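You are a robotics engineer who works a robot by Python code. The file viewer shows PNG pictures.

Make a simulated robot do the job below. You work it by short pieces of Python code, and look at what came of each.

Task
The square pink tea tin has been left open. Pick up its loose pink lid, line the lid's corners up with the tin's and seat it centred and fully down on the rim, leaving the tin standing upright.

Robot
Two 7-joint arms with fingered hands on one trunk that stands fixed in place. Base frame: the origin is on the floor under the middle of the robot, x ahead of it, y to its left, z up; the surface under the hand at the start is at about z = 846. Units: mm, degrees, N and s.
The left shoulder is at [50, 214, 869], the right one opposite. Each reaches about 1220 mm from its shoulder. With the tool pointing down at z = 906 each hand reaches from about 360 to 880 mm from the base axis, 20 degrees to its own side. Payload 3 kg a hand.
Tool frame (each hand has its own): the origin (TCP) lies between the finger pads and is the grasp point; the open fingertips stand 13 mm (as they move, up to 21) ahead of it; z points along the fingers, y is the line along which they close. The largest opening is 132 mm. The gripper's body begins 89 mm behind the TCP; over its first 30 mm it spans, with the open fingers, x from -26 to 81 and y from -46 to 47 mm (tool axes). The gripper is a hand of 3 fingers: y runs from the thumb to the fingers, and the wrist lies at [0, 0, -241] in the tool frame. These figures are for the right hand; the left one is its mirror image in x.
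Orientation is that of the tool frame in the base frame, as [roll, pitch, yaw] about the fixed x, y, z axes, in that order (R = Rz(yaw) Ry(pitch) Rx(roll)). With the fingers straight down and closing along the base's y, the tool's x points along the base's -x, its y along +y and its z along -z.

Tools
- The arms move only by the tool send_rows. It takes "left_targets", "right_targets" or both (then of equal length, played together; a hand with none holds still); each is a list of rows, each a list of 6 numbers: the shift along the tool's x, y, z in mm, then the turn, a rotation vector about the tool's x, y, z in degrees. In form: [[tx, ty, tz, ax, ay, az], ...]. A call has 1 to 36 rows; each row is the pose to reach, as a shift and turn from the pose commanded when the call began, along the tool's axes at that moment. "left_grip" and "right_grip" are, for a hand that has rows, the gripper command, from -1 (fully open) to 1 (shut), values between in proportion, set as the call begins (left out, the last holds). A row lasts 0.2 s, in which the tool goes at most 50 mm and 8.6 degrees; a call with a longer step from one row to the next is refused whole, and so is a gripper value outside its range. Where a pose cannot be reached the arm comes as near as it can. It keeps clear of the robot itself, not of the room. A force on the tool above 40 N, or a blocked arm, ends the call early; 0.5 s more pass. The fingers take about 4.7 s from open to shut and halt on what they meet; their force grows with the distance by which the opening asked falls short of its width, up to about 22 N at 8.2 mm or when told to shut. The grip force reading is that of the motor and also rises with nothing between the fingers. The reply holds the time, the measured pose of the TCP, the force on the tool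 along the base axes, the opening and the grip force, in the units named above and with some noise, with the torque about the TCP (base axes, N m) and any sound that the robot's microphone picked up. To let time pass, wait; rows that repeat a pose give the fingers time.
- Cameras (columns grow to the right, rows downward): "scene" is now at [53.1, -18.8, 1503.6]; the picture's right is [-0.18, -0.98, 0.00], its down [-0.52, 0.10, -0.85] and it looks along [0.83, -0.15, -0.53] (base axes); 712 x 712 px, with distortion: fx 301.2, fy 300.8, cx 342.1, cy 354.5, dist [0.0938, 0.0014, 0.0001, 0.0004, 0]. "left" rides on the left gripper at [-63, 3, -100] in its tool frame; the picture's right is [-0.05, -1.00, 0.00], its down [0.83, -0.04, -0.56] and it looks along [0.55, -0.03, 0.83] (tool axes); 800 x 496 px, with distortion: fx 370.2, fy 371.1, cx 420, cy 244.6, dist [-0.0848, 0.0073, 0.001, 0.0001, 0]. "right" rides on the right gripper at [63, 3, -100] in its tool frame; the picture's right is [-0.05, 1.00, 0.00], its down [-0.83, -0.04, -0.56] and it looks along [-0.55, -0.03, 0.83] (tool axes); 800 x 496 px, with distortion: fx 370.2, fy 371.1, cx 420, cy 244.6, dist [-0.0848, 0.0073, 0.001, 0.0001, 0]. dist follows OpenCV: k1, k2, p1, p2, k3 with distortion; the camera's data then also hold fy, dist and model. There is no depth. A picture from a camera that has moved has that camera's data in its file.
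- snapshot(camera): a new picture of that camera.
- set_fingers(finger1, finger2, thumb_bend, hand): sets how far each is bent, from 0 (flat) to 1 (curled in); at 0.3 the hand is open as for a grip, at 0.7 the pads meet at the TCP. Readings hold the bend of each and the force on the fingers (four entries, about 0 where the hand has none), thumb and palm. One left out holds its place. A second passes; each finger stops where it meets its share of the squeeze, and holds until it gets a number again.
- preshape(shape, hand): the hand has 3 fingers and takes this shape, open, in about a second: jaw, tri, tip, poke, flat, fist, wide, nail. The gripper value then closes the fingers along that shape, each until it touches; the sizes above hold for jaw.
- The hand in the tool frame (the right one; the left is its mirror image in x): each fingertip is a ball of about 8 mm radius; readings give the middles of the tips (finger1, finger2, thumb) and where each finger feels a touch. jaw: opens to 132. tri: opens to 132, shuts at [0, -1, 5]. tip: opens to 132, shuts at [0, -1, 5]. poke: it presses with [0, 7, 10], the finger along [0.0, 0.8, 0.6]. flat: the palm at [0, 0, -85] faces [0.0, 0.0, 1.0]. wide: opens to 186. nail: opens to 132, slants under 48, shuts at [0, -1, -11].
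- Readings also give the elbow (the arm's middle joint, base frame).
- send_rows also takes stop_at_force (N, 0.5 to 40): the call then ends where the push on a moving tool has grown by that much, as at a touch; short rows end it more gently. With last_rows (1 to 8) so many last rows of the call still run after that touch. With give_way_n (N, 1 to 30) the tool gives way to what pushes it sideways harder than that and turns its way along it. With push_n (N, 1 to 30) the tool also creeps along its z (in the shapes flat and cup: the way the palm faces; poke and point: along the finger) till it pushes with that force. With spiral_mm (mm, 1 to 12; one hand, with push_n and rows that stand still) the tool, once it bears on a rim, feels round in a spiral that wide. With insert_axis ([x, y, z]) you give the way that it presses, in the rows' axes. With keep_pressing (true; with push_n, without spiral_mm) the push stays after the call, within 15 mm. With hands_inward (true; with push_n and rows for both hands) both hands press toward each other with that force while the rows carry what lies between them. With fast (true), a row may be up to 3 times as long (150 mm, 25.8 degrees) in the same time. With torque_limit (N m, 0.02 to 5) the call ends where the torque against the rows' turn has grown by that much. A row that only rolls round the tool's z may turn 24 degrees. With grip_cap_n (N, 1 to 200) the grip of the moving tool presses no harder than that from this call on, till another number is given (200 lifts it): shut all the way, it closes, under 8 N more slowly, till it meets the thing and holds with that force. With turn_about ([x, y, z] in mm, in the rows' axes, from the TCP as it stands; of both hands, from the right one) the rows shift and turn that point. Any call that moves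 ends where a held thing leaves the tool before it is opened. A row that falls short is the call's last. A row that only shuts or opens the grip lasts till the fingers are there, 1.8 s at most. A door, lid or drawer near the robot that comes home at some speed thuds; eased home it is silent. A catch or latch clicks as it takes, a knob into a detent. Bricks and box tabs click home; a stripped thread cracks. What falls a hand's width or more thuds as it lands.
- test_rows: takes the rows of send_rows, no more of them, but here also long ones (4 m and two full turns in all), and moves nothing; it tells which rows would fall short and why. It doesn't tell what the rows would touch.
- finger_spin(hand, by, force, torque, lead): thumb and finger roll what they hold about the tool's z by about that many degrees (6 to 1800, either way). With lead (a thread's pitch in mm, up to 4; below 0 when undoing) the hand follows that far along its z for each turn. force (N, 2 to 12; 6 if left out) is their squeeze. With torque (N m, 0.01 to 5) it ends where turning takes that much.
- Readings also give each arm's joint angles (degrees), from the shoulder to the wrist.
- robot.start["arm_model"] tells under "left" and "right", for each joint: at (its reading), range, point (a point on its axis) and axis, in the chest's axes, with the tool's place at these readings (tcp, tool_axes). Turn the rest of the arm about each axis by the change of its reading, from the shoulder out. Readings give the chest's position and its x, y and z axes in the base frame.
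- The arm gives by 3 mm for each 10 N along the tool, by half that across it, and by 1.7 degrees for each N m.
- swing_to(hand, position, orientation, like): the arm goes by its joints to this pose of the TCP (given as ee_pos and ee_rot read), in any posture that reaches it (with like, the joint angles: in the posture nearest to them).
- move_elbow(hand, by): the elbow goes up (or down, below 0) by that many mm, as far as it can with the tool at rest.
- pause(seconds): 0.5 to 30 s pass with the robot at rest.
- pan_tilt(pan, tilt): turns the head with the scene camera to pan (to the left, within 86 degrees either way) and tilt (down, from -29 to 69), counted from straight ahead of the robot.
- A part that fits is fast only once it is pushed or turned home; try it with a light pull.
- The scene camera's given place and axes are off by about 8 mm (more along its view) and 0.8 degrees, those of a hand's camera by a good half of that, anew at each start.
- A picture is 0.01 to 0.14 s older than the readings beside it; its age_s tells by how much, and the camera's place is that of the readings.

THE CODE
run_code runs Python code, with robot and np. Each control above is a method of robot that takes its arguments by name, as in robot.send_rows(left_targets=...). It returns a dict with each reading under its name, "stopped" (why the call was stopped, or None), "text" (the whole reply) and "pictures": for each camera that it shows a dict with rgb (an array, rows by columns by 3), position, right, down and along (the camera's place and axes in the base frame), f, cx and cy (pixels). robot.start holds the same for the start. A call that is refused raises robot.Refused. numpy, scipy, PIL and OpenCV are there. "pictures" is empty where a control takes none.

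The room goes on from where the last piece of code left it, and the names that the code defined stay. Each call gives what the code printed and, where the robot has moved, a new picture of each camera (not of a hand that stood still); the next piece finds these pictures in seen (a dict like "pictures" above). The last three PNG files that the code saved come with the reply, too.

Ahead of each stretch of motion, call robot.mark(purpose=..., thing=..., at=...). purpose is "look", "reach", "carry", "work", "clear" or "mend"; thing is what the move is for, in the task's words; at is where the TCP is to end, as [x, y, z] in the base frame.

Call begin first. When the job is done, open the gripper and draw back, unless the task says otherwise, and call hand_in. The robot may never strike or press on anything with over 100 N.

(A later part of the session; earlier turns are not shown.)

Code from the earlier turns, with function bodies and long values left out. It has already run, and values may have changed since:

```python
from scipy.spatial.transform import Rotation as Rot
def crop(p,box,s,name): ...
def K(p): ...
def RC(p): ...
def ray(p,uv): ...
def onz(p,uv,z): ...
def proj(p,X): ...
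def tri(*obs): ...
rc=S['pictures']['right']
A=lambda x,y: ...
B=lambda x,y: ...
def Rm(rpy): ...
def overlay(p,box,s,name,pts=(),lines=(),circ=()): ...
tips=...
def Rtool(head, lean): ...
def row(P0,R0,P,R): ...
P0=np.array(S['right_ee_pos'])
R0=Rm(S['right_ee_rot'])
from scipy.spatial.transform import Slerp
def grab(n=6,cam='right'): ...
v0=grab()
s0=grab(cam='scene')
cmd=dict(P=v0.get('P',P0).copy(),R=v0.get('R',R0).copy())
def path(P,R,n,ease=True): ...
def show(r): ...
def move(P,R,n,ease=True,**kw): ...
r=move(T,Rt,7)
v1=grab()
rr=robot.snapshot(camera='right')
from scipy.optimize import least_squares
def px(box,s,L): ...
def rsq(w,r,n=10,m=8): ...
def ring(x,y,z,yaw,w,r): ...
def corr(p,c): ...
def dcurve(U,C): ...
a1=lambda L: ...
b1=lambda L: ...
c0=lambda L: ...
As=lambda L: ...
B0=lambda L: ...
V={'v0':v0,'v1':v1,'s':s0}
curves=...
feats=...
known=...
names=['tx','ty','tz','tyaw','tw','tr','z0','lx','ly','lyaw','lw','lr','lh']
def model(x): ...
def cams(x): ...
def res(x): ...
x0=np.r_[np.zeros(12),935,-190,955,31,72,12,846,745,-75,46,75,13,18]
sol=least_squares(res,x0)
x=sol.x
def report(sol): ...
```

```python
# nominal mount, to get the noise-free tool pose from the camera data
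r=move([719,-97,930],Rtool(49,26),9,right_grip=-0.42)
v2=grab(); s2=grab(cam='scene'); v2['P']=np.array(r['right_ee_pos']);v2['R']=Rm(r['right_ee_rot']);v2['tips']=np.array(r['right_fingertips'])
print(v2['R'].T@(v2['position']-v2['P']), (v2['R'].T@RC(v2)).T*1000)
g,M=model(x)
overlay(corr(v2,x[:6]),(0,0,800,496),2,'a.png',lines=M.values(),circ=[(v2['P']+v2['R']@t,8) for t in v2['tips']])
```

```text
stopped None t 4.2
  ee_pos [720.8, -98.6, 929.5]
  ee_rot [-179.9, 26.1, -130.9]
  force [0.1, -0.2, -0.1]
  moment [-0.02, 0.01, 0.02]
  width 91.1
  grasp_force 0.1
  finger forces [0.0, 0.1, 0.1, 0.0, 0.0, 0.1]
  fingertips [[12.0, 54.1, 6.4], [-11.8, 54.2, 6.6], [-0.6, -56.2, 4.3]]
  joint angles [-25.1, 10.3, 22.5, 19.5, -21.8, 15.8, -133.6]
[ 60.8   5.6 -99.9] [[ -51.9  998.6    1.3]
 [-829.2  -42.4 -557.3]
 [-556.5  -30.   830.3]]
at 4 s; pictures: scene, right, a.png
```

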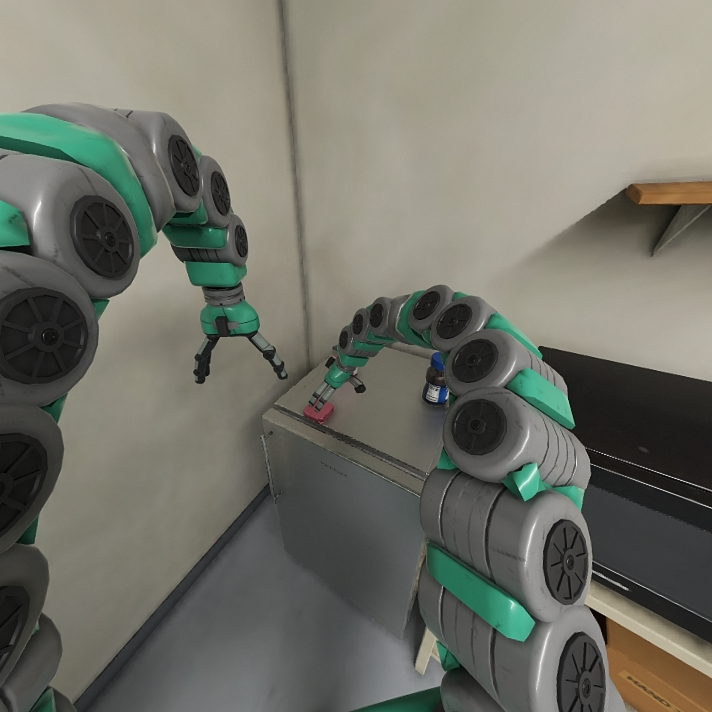

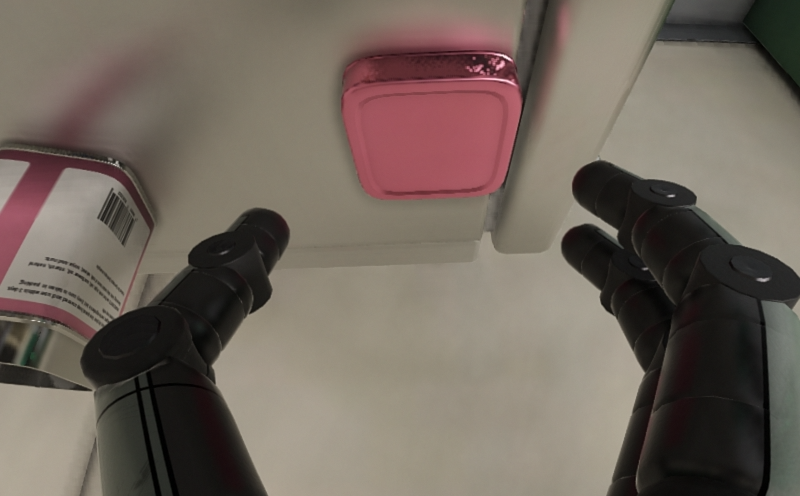

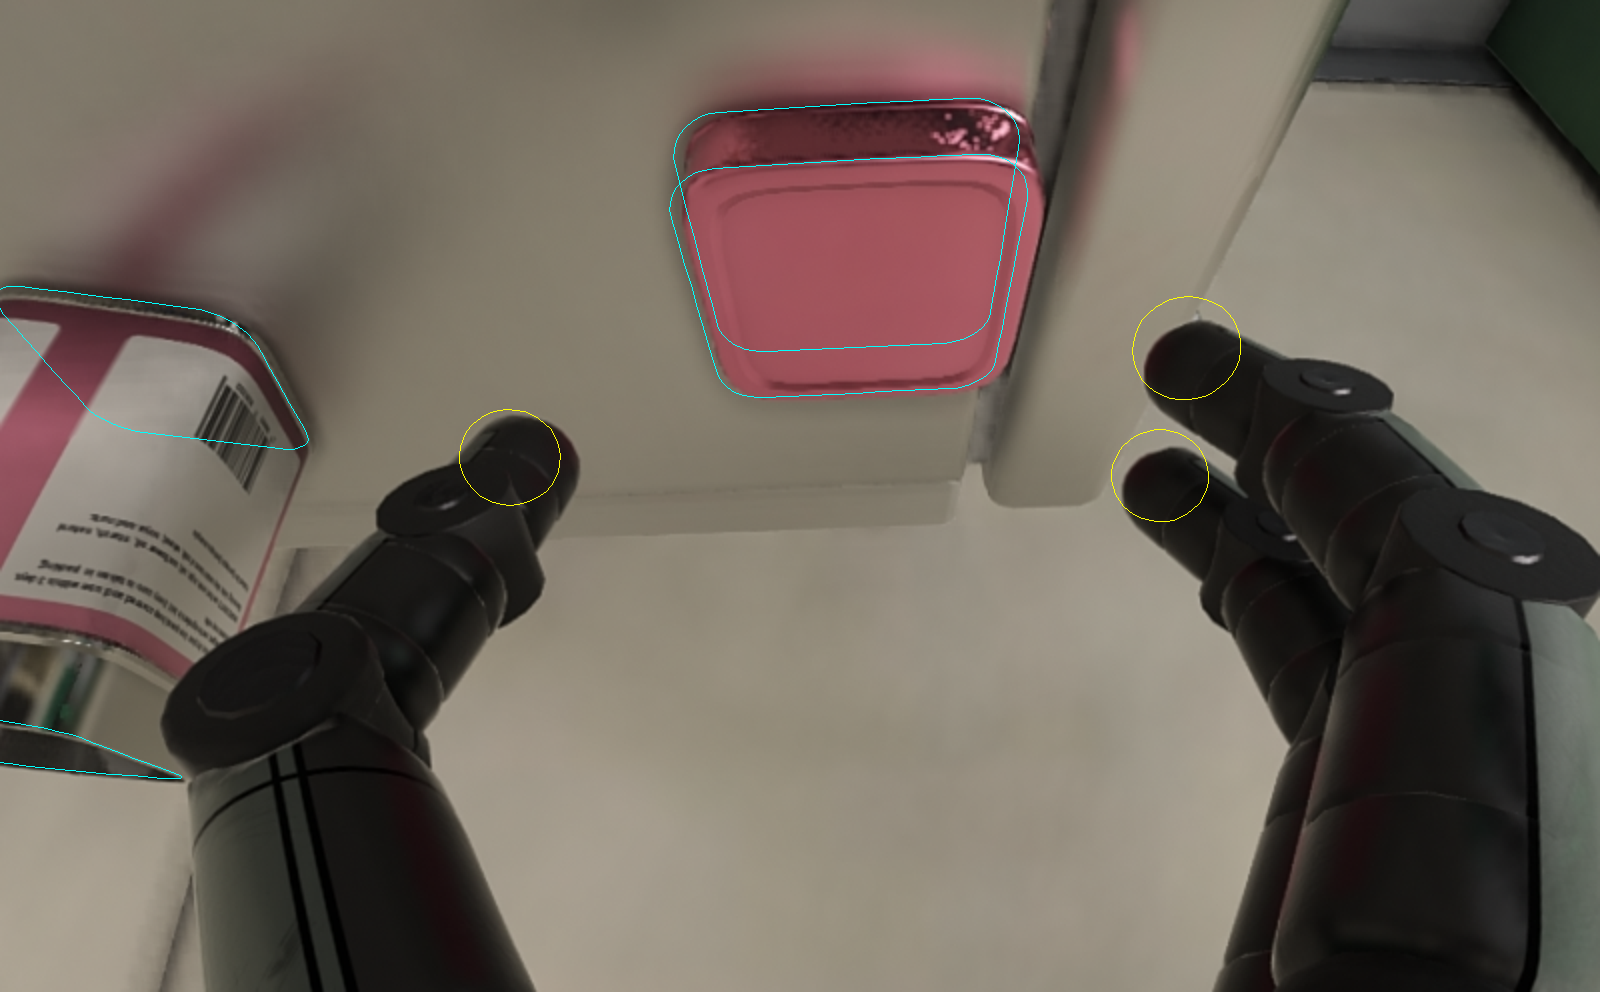

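```python
crop(v2,(330,40,535,210),6,'a.png');crop(v2,(0,130,170,400),5,'b.png');crop(v2,(200,140,680,310),3,'c.png')
```

```text
at 4 s; pictures: a.png, b.png, c.png
```

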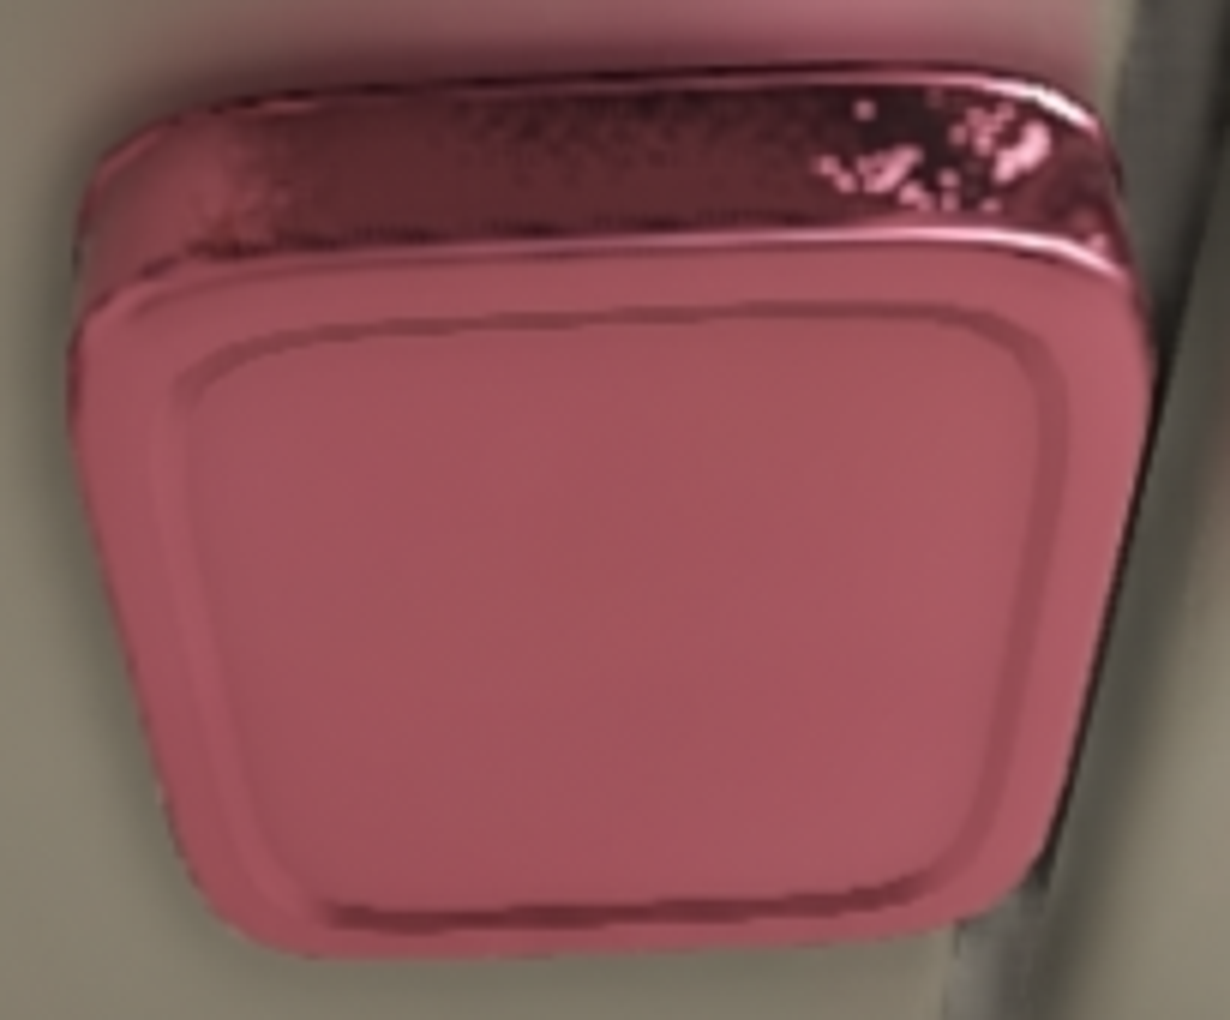

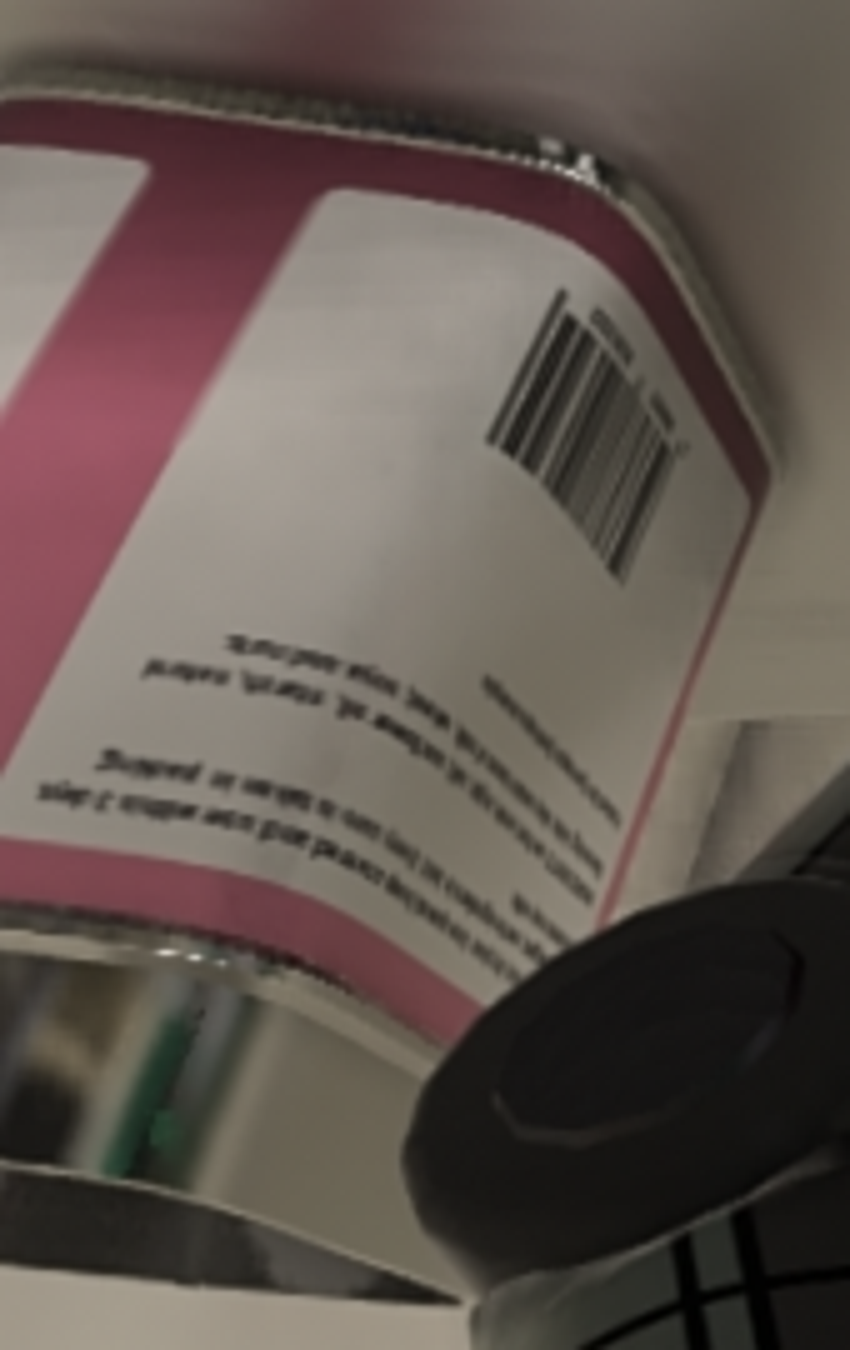

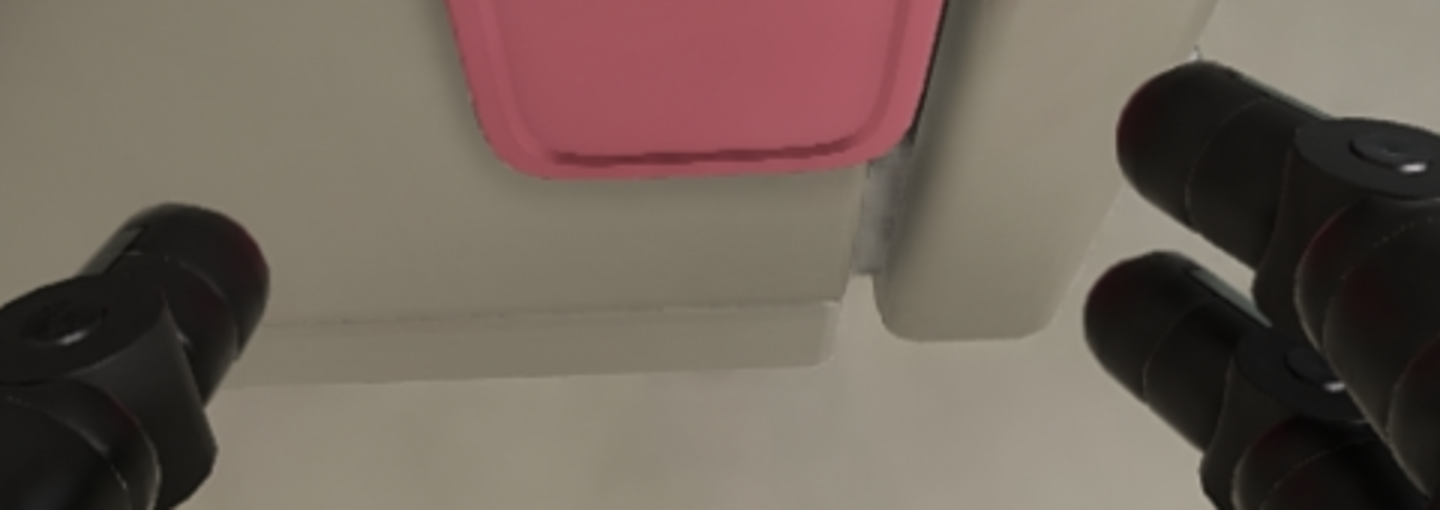

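```python
V['v2']=v2
a2=lambda L:px((330,40),6,L);b2=lambda L:px((0,130),5,L);c2=lambda L:px((200,140),3,L)
curves+=[('v2','ltop',a2([(68,385),(85,325),(150,285),(250,260),(450,250),(700,238),(920,230),(1050,247),(1125,285),(1153,375),(1130,520),(1090,690),(1045,850),(995,910),(900,935),(650,951),(400,961),(290,957),(215,920),(175,845),(125,640),(90,500)])),
('v2','lbot',a2([(77,235),(98,165),(160,120),(260,95),(450,80),(700,67),(900,61),(1020,76),(1095,112)])),
('v2','rim',b2([(5,1163),(100,1178),(170,1192),(300,1238),(420,1285),(465,1303),(380,1301),(200,1285),(10,1262)])),
('v2','tbot',b2([(60,66),(250,88),(450,117),(570,143),(635,182),(710,305),(775,435)]))]
feats[0]['v2']=b2([(153,163)])[0];feats[1]['v2']=b2([(328,186)])[0];feats[4]['v2']=b2([(622,587)])[0]
feats.append({'v2':b2([(487,440)])[0],'v1':a1([(604,297)])[0],'v0':c0([(421,229)])[0]})
feats.append({'v2':b2([(142,668)])[0],'v1':a1([(465,465)])[0],'v0':c0([(373,391)])[0]})
feats.append({'v2':b2([(36,793)])[0],'v1':a1([(432,545)])[0],'v0':c0([(376,458)])[0]})
sol=least_squares(res,x);x=sol.x;report(sol)
# nominal mount rotation
Rmount=Rot.from_matrix([v['R'].T@RC(v) for v in (v0,v1,v2)]).mean().as_matrix(); tm=np.array([63,3,-100.])
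def toolpose(p):
    R=RC(p)@Rmount.T; return np.array(p['position'])-R@tm,R
for v in (v0,v1,v2):
    P,R=toolpose(v);print(P,Rot.from_matrix(R).as_euler('xyz',degrees=True).round(2).tolist())
C=cams(x);g,M=model(x)
P2,R2=toolpose(v2)
overlay(C['v2'],(0,0,800,496),2,'a.png',lines=M.values(),circ=[(P2+R2@t,8) for t in v2['tips']])
Rl=Rot.from_euler('z',g['lyaw'],degrees=True).as_matrix();Lc=np.array([g['lx'],g['ly'],g['z0']])
for n,u in [('body edge',c2([(850,270)])[0]),('body edge',(523,10)),('door edge',c2([(885,270)])[0]),('door edge',(552,10))]:
    print(n,Rl.T@(onz(C['v2'],u,g['z0'])-Lc))
print('body corner',tri((C['v2'],c2([(832,362)])[0]),(C['v1'],(573,257))))
print('door corner',tri((C['v2'],c2([(1040,335)])[0]),(C['v1'],(616,234))))
```

```text
rms 0.8232632499370254 hand [-5.73, 6.0, -5.45, 0.16, 0.12, -0.07] [1.36, 1.49, 1.45, 0.09, 0.16, 0.13] scene [  2.9   4.4 -23.7   0.1   0.3   0.2]
{'tx': (921.3, 1.7), 'ty': (-195.9, 2.0), 'tz': (971.2, 1.7), 'tyaw': (29.8, 0.5), 'tw': (71.1, 0.5), 'tr': (11.7, 0.9), 'z0': (857.1, 1.7), 'lx': (736.5, 1.2), 'ly': (-77.0, 1.3), 'lyaw': (48.7, 0.3), 'lw': (76.2, 0.3), 'lr': (13.8, 0.3), 'lh': (18.0, 0.2)}
[ 454.1 -277.9 1180.7] [179.87, -0.02, 169.85]
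[ 590.6 -195.  1085.9] [179.96, 11.96, -163.87]
[720.2 -95.4 930.5] [-179.84, 26.15, -130.88]
body edge [100.6  36.7   0. ]
body edge [-54.4  35.9   0. ]
door edge [101.1  45.3   0. ]
door edge [-54.3  47.1   0. ]
body corner (array([808.9,  60.7, 856.4]), [1.0, 1.0])
door corner (array([762.3,  97.7, 851.7]), [0.7, 0.7])
at 4 s; pictures: a.png
```

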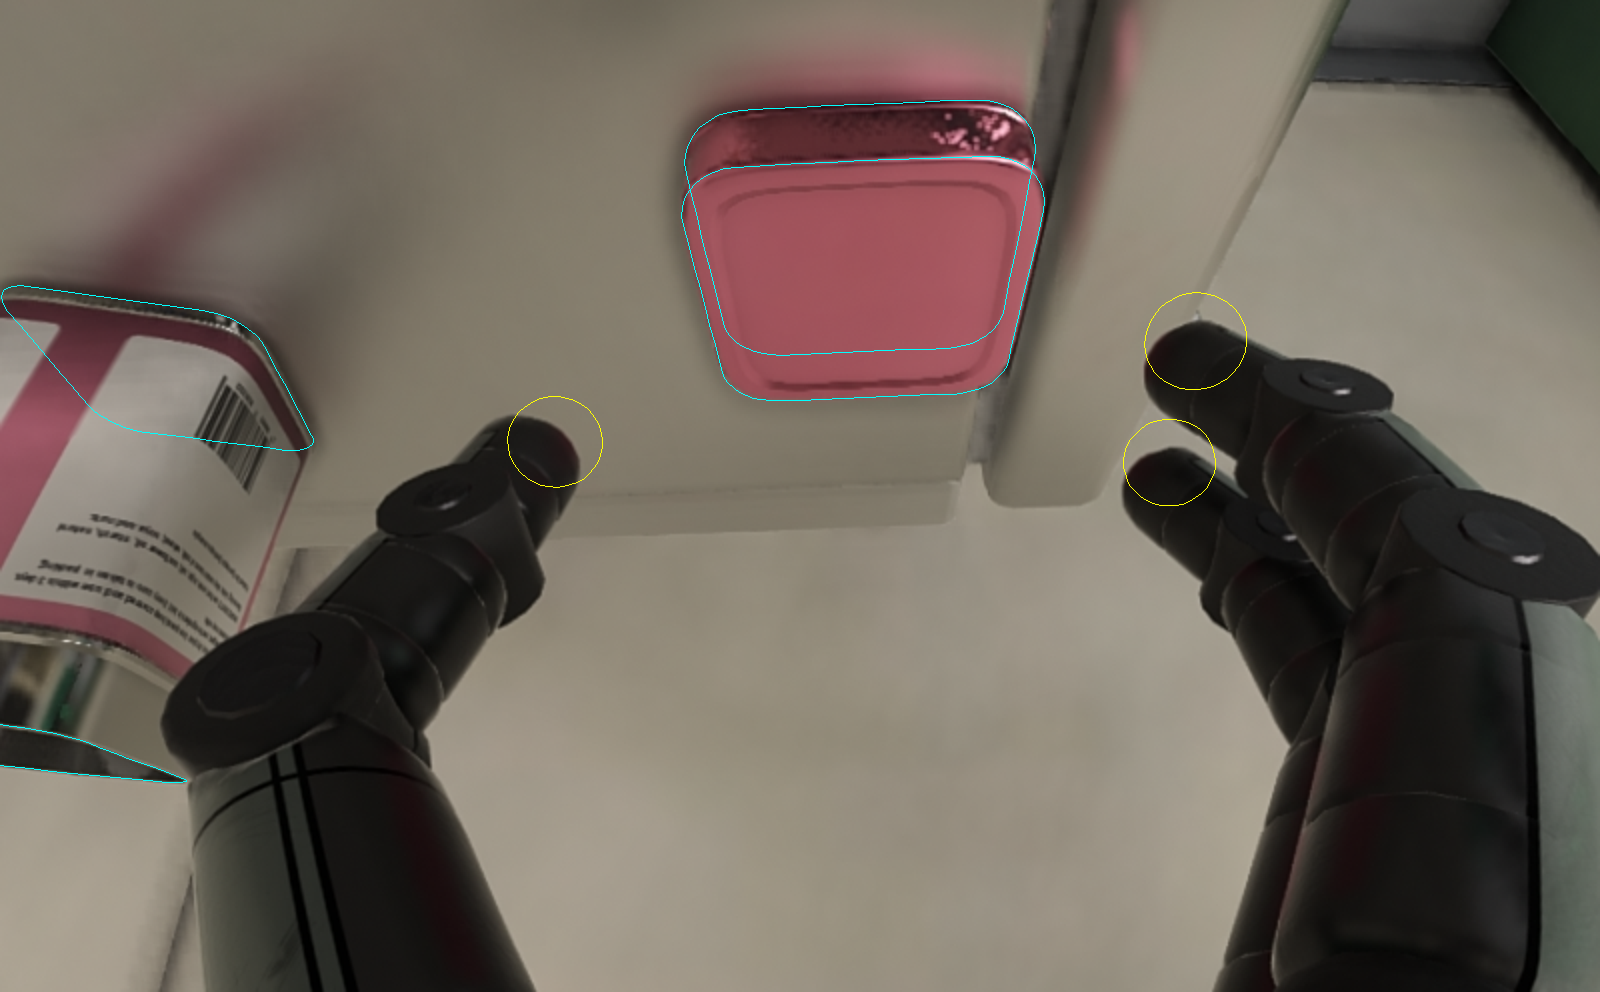

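```python
F2=lambda L:px((0,0),2,L)
tipobs=[(c2([(1190,135)])[0],v2['tips'][0]),(c2([(1150,316)])[0],v2['tips'][1]),(c2([(195,280)])[0],v2['tips'][2]),
 (F2([(1312,370)])[0],[12,74,5]),(F2([(1275,490)])[0],[-12,74,5]),(F2([(425,472)])[0],[0,-75,4])]
tcam=dict(v2);tcam['position']=tm;tcam['right'],tcam['down'],tcam['along']=Rmount.T
z0prior=[846,5]
def hv(): return [k for k in V if k[0]=='v']
def cams(x):
    C={}
    for k,p in V.items():
        if k[0]=='s': C[k]=corr(p,x[6:12])
        else:
            i=hv().index(k);C[k]=corr(p,x[:6]+x[25+6*i:31+6*i])
    return C
def res(x):
    g,M=model(x);C=cams(x);o=[x[:3]/3.5,x[3:6]/.4,x[6:9]/[6,6,15],x[9:12]/.6,[(g['z0']-z0prior[0])/z0prior[1]],x[25:]/np.tile([.6,.6,.6,.1,.1,.1],len(hv()))]
    for v,m,U in curves:o.append(dcurve(U,proj(C[v],M[m]))/.6)
    for f in feats:
        X,_=tri(*[(C[k],u) for k,u in f.items()])
        for k,u in f.items():o.append((proj(C[k],X)[0]-u)/.4)
    for v,u,X in known:o.append((proj(C[v],X)[0]-u)/1.5)
    tc=corr(tcam,x[:6])
    for u,X in tipobs:o.append((proj(tc,np.array(X))[0]-u)/3.5)
    return np.concatenate(o)
sol=least_squares(res,np.r_[x[:25],np.zeros(18)]);x=sol.x;report(sol);print(x[25:].reshape(-1,6).round(2).tolist());print(sol.fun[-12:]*3.5)
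C=cams(x);g,M=model(x)
overlay(C['v2'],(0,0,800,496),2,'a.png',lines=M.values(),circ=[(P2+R2@t,8) for t in v2['tips']])
```

```text
rms 0.6487348949402293 hand [-2.84, 0.67, -0.95, 0.03, 0.06, -0.12] [0.65, 0.54, 0.88, 0.11, 0.16, 0.14] scene [  5.2  -0.2 -24.   -0.5   0.1   0.1]
{'tx': (920.5, 1.5), 'ty': (-193.1, 1.3), 'tz': (965.1, 0.9), 'tyaw': (29.6, 0.6), 'tw': (71.1, 0.5), 'tr': (11.8, 0.9), 'z0': (851.1, 1.1), 'lx': (735.7, 0.9), 'ly': (-74.3, 1.0), 'lyaw': (48.6, 0.3), 'lw': (76.1, 0.4), 'lr': (13.7, 0.3), 'lh': (17.8, 0.2)}
[[-0.2, -0.08, 0.13, -0.0, -0.01, -0.01], [0.19, 0.0, -0.23, 0.03, 0.08, 0.02], [-0.18, 0.08, 0.16, -0.03, -0.07, -0.01]]
[-0.4 -1.1 -0.7 -0.2  0.2  1.6  1.5 -1.1  0.6  0.8  0.1  0.3]
at 4 s; pictures: a.png
```

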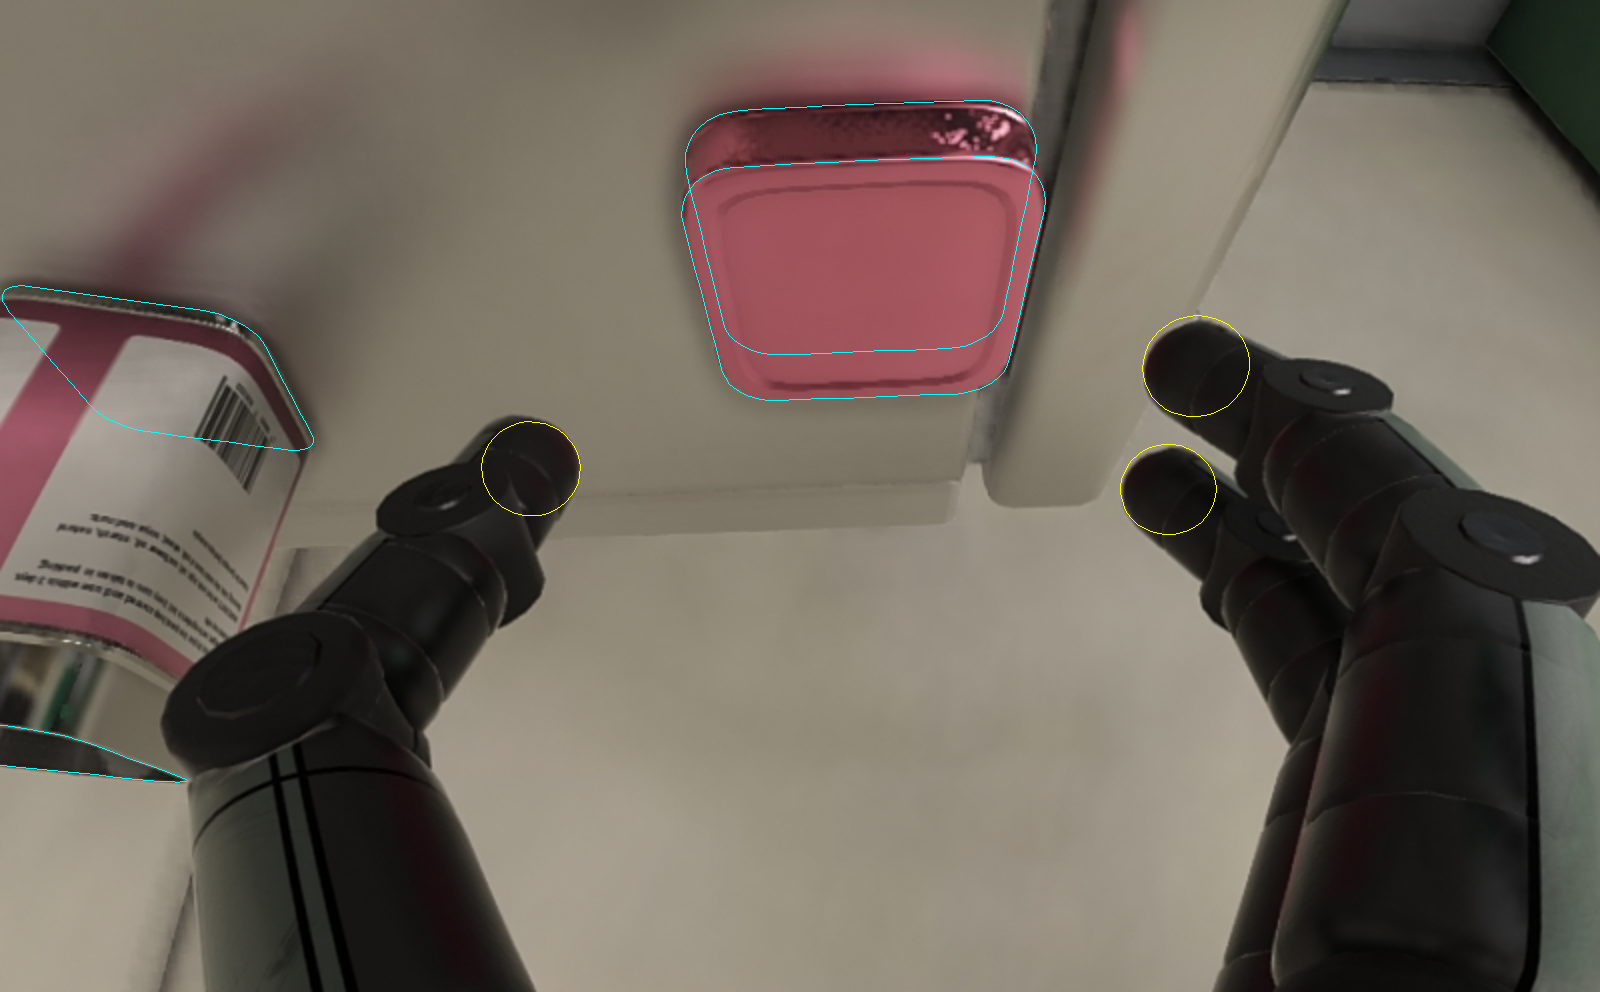

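```python
cmd['P']=cmd['P']+np.array([1,1,.7])
def Rtool3(head,lean,roll):
    return Rot.from_euler('z',head,degrees=True).as_matrix()@Rot.from_euler('x',roll,degrees=True).as_matrix()@Rot.from_euler('y',-lean,degrees=True).as_matrix()@np.diag([-1.,1,-1])
Rg=Rtool3(48.5,26,1.6)
mid=np.array([0,-.6,5.3]);Pg=np.array([g['lx'],g['ly'],g['z0']+11.2])-Rg@mid
print(Pg,[(Pg+Rg@np.array(t))[2]-g['z0'] for t in([12,46,6.4],[-12,46,6.5],[0,-47,4.3])])
t=robot.test_rows(right_targets=[row(cmd['P'],cmd['R'],Pg,Rg),row(cmd['P'],cmd['R'],[800,-120,990],Rtool3(42,26,1.6)),row(cmd['P'],cmd['R'],[926,-194,992],Rtool3(29.6,26,1.6))])['text'];print(t)
rows=[];sl=Slerp([0,1],Rot.from_matrix([cmd['R'],Rg]));H=cmd['P'][2]-Pg[2]
hs=list(np.linspace(H,11,12)[1:])+[8,6,4.5,3.3,2.3,1.5,.7,0]
for h in hs:
    f=min(1,(H-h)/(H-16));f=np.sin(f*np.pi/2)
    P=cmd['P']+(Pg-cmd['P'])*f;P[2]=Pg[2]+h
    rows.append([float(a) for a in row(cmd['P'],cmd['R'],P,sl(f).as_matrix())])
if t.startswith('every'):
    robot.mark(purpose='reach',thing='pink lid',at=Pg.round(1).tolist())
    r=robot.send_rows(right_targets=rows,stop_at_force=2.5);show(r);print(r['text'])
    cmd['P']=Pg.copy();cmd['R']=Rg.copy()
    v3=grab();print(toolpose(v3)[0])
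    overlay(corr(v3,x[:6]),(150,60,750,400),2,'a.png',lines=M.values())
```

```text
[733.9 -75.7 867.1] [np.float64(6.254457592831386), np.float64(16.681418810162313), np.float64(10.802879583245158)]
every row is in reach
right fingertips at the last pose, as now bent (base frame): [[893.0, -152.0, 984.0], [911.0, -141.0, 994.0], [956.0, -242.0, 988.0]]
stopped None t 8.4
  ee_pos [735.2, -76.3, 867.9]
  ee_rot [178.2, 26.3, -132.1]
  force [-0.9, -0.8, -0.7]
  moment [-0.04, 0.01, 0.01]
  width 91.1
  grasp_force 0.1
  finger forces [0.0, 0.0, 0.0, 0.0, 0.0, 0.0]
  fingertips [[12.0, 54.1, 6.4], [-11.8, 54.2, 6.6], [-0.6, -56.2, 4.3]]
  joint angles [-28.5, 12.6, 24.4, 18.7, -19.6, 14.4, -136.3]
t: 8.4
left_ee_pos: [526.9, 82.4, 1174.2]
left_ee_rot: [-180.0, -0.1, 169.9]
left_force: [-0.4, 0.3, 1.3]
left_moment: [-0.01, -0.02, 0.0]
left_width: 132.0
left_grasp_force: 0.0
left_shape: jaw
left_bend: [0.3, 0.3, 0.3]
left_finger forces: [0.0, 0.0, 0.0, 0.0, 0.0, 0.0]
left_fingertips: [[-11.9, 74.2, 4.5], [12.3, 74.0, 4.3], [-0.5, -74.7, 3.6]]
left_joint angles: [-10.2, 5.2, -3.0, 15.4, 5.9, 34.2, 93.0]
left_elbow: [284.5, 141.2, 1475.0]
right_ee_pos: [735.2, -76.3, 867.9]
right_ee_rot: [178.2, 26.3, -132.1]
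right_force: [-0.9, -0.8, -0.7]
right_moment: [-0.04, 0.01, 0.01]
right_width: 91.1
right_grasp_force: 0.1
right_shape: jaw
right_bend: [0.42, 0.42, 0.43]
right_finger forces: [0.0, 0.0, 0.0, 0.0, 0.0, 0.0]
right_fingertips: [[12.0, 54.1, 6.4], [-11.8, 54.2, 6.6], [-0.6, -56.2, 4.3]]
right_joint angles: [-28.5, 12.6, 24.4, 18.7, -19.6, 14.4, -136.3]
right_elbow: [456.2, -243.7, 1259.4]
right joints allow a turn about the tool's z of: [330.0, -30.0]
chest position: [0.4, 0.7, 953.0]
chest axes: [[1.0, 0.0, 0.0], [0.0, 1.0, 0.0], [0.0, 0.0, 1.0]]
head pan, tilt: [-10.3, 32.2]
[735.3 -75.8 868.7]
at 8 s; pictures: scene, right, a.png
```

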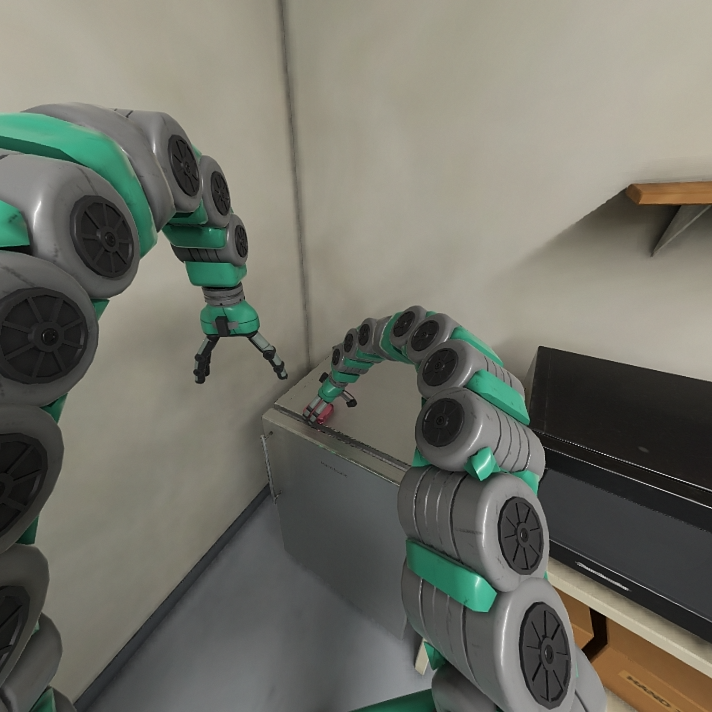

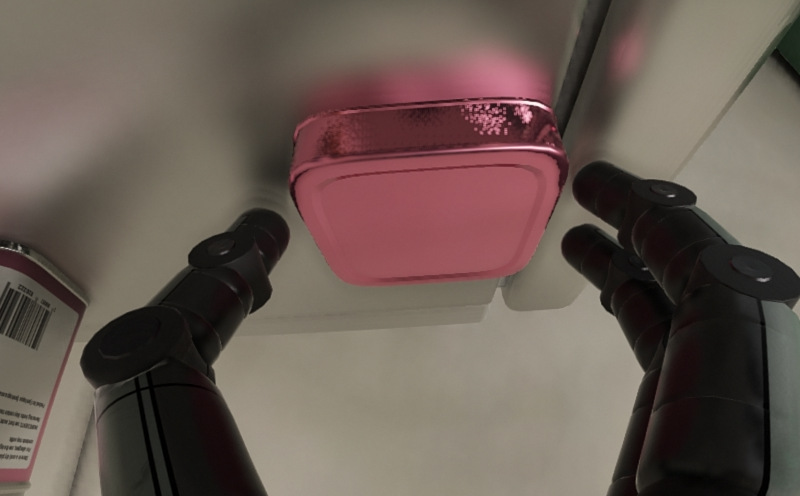

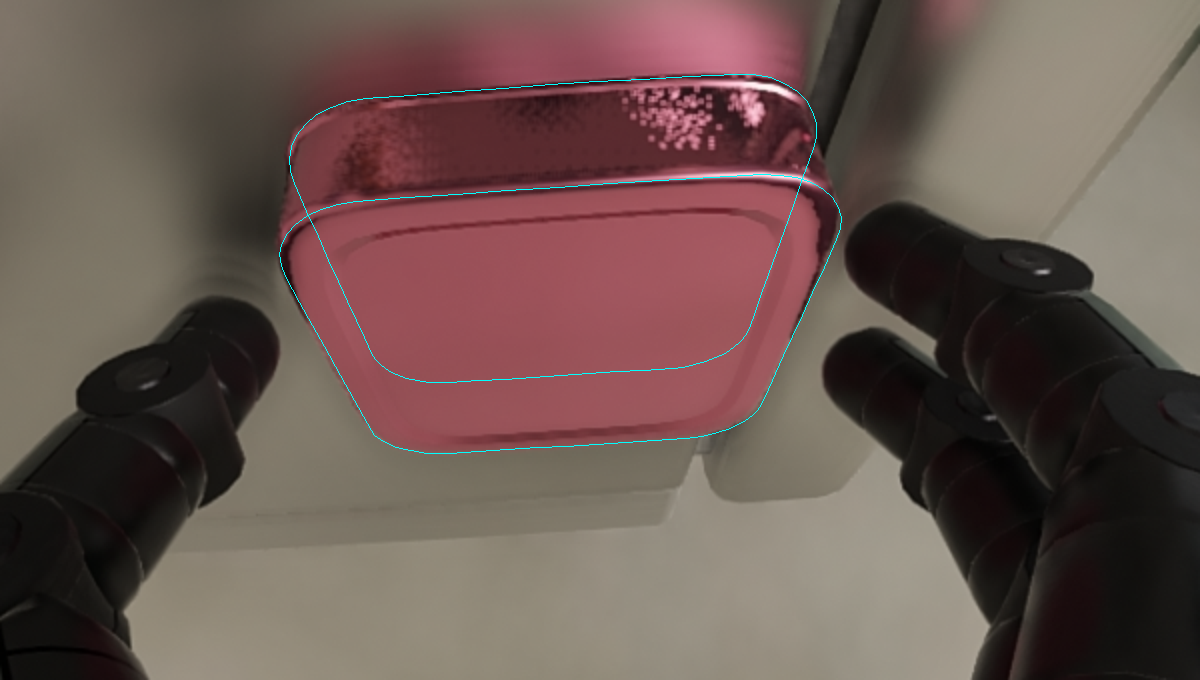

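```python
Pn=cmd['P']+np.array([-1.2,0,-2.2])
rw=[float(a) for a in row(cmd['P'],cmd['R'],Pn,Rg)]
r=robot.send_rows(right_targets=[rw]*5,right_grip=1);cmd['P']=Pn;show(r);print(r['text'].split('right_ee_pos')[1])
v4=grab();print(toolpose(v4)[0])
overlay(corr(v4,x[:6]),(150,60,750,400),2,'a.png',lines=M.values())
```

```text
stopped None t 9.9
  ee_pos [733.4, -77.0, 866.2]
  ee_rot [178.3, 26.3, -132.1]
  force [1.2, 0.6, 0.9]
  moment [0.01, -0.02, 0.02]
  width 75.4
  grasp_force 21.8
  finger forces [9.2, 9.0, 0.0, 0.0, 18.9, 0.0]
  fingertips [[11.6, 46.1, 6.2], [-11.0, 44.7, 4.7], [-0.6, -46.7, 3.9]]
  joint angles [-28.1, 12.6, 24.4, 19.0, -19.9, 14.1, -136.1]
: [733.4, -77.0, 866.2]
right_ee_rot: [178.3, 26.3, -132.1]
right_force: [1.2, 0.6, 0.9]
right_mean force: [-0.04, -0.16, 0.85]
right_moment: [0.01, -0.02, 0.02]
right_width: 75.4
right_grasp_force: 21.8
right_shape: jaw
right_bend: [0.47, 0.47, 0.47]
right_finger forces: [9.2, 9.0, 0.0, 0.0, 18.9, 0.0]
right_fingertips: [[11.6, 46.1, 6.2], [-11.0, 44.7, 4.7], [-0.6, -46.7, 3.9]]
right_touch: [[11.8, 40.3, 4.4], [-11.1, 40.6, 6.5], [0.1, -42.0, 4.1]]
right_joint angles: [-28.1, 12.6, 24.4, 19.0, -19.9, 14.1, -136.1]
right_elbow: [452.8, -244.7, 1256.8]
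right joints allow a turn about the tool's z of: [330.0, -40.0]
chest position: [0.4, 0.7, 953.0]
chest axes: [[1.0, 0.0, 0.0], [0.0, 1.0, 0.0], [0.0, 0.0, 1.0]]
head pan, tilt: [-10.3, 32.2]
[732.7 -76.4 866.4]
at 10 s; pictures: scene, right, a.png
```

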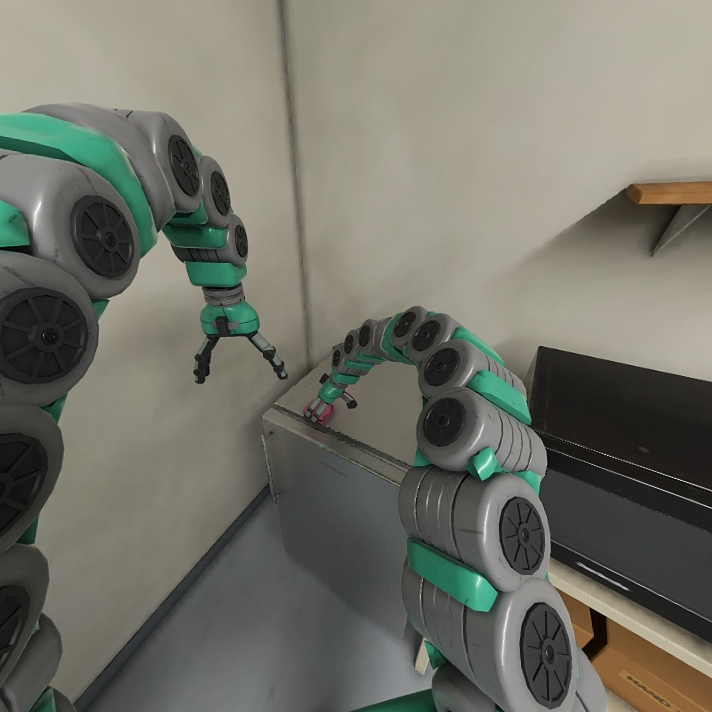

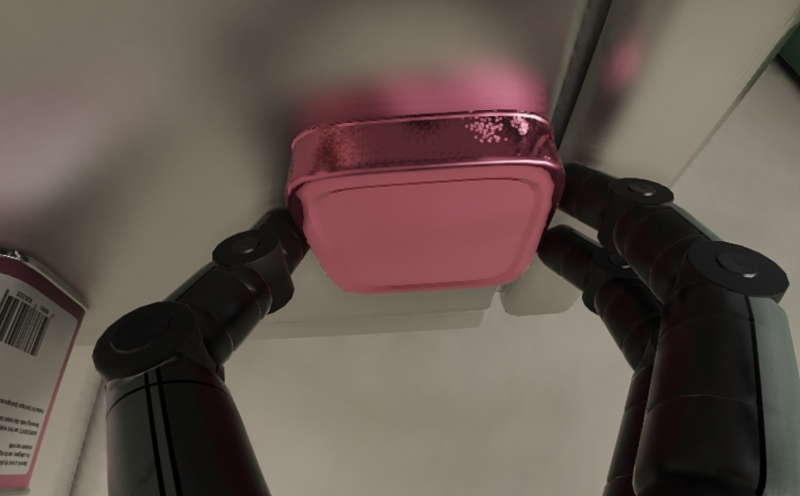

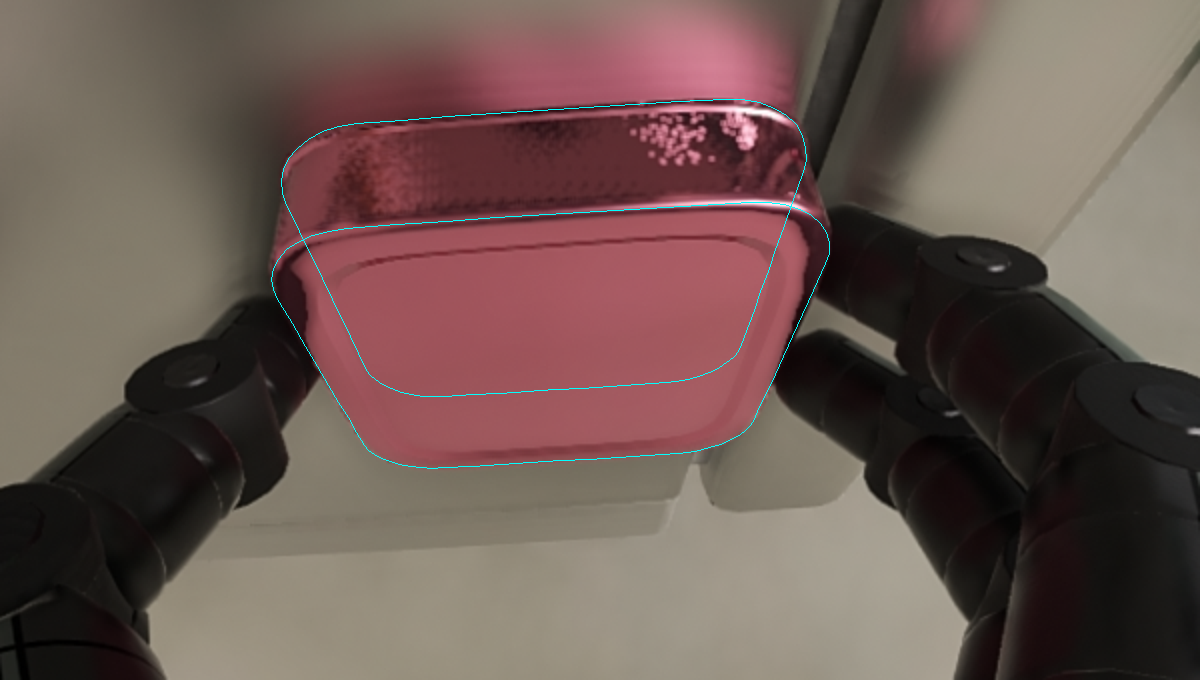

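```python
P4,R4=toolpose(v4)
lid_t=R4.T@(np.array([g['lx'],g['ly'],g['z0']])-P4); lid_R=R4.T@Rot.from_euler('z',g['lyaw'],degrees=True).as_matrix()
Rz=lambda a:Rot.from_euler('z',a,degrees=True).as_matrix()
Rt=Rz(g['tyaw']-g['lyaw'])@cmd['R']
B_=[cmd['P'],cmd['P']+[0,0,135],np.array([770,-100,1028.]),np.array([908,-188,1004.])]
n=14;sl=Slerp([0,1],Rot.from_matrix([cmd['R'],Rt]));rows=[]
for i in range(1,n+1):
    t=i/n;t=.3*t+.7*(3*t*t-2*t**3)
    P=(1-t)**3*B_[0]+3*t*(1-t)**2*B_[1]+3*t*t*(1-t)*B_[2]+t**3*B_[3]
    rows.append([float(a) for a in row(cmd['P'],cmd['R'],P,sl(min(1,3*t*t-2*t**3)).as_matrix())]);print(P,round(np.hypot(P[0]-g['tx'],P[1]-g['ty'])))
t=robot.test_rows(right_targets=rows)['text'];print(t)
if t.startswith('every'):
    robot.mark(purpose='carry',thing='pink lid',at=[917,-194,980])
    r=robot.send_rows(right_targets=rows);show(r);cmd['P']=B_[3].copy();cmd['R']=Rt
    v5=grab();s5=grab(cam='scene');P5,R5=toolpose(v5);print(P5)
    LM={'ltop':ring(0,0,g['lh'],0,g['lw']-1,g['lr']-.5),'lbot':ring(0,0,.5,0,g['lw']+1,g['lr']+.5)}
    overlay(corr(v5,x[:6]),(150,0,750,400),2,'a.png',lines=[M['rim']]+[(L@lid_R.T+lid_t)@R5.T+P5 for L in LM.values()])
```

```text
[732.8 -75.8 877.4] 221
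[733.4 -76.2 895.8] 221
[735.3 -77.4 917.6] 218
[739.  -79.8 940.3] 214
[745.4 -84.  961.5] 206
[755.1 -90.2 979.8] 195
[768.6 -98.9 994.1] 179
[ 785.8 -109.9 1004. ] 158
[ 806.5 -123.2 1009.6] 134
[ 829.6 -137.9 1011.7] 106
[ 853.5 -153.2 1011. ] 78
[ 876.2 -167.7 1008.8] 51
[ 895.2 -179.8 1006.1] 29
[ 908. -188. 1004.] 14
every row is in reach
right fingertips at the last pose, as now bent (base frame): [[878.0, -153.0, 996.0], [898.0, -143.0, 1007.0], [933.0, -229.0, 1000.0]]
stopped stopped in row 6 (right hand): the held thing left the tool; the commanded pose is now the measured one t 11.3
  ee_pos [748.7, -88.8, 967.8]
  ee_rot [177.9, 26.2, -137.5]
  force [0.3, -0.6, 0.5]
  moment [0.01, -0.01, 0.05]
  width 28.1
  grasp_force 0.0
  finger forces [0.1, 0.0, 0.0, 0.1, 0.0, 0.0]
  fingertips [[12.3, 20.6, 4.6], [-11.9, 20.8, 4.1], [-0.7, -19.8, 2.8]]
  joint angles [-28.5, 11.1, 21.5, 16.4, -17.9, 18.4, -128.9]
[748.9 -87.3 966.6]
at 12 s; pictures: scene, right, a.png
```

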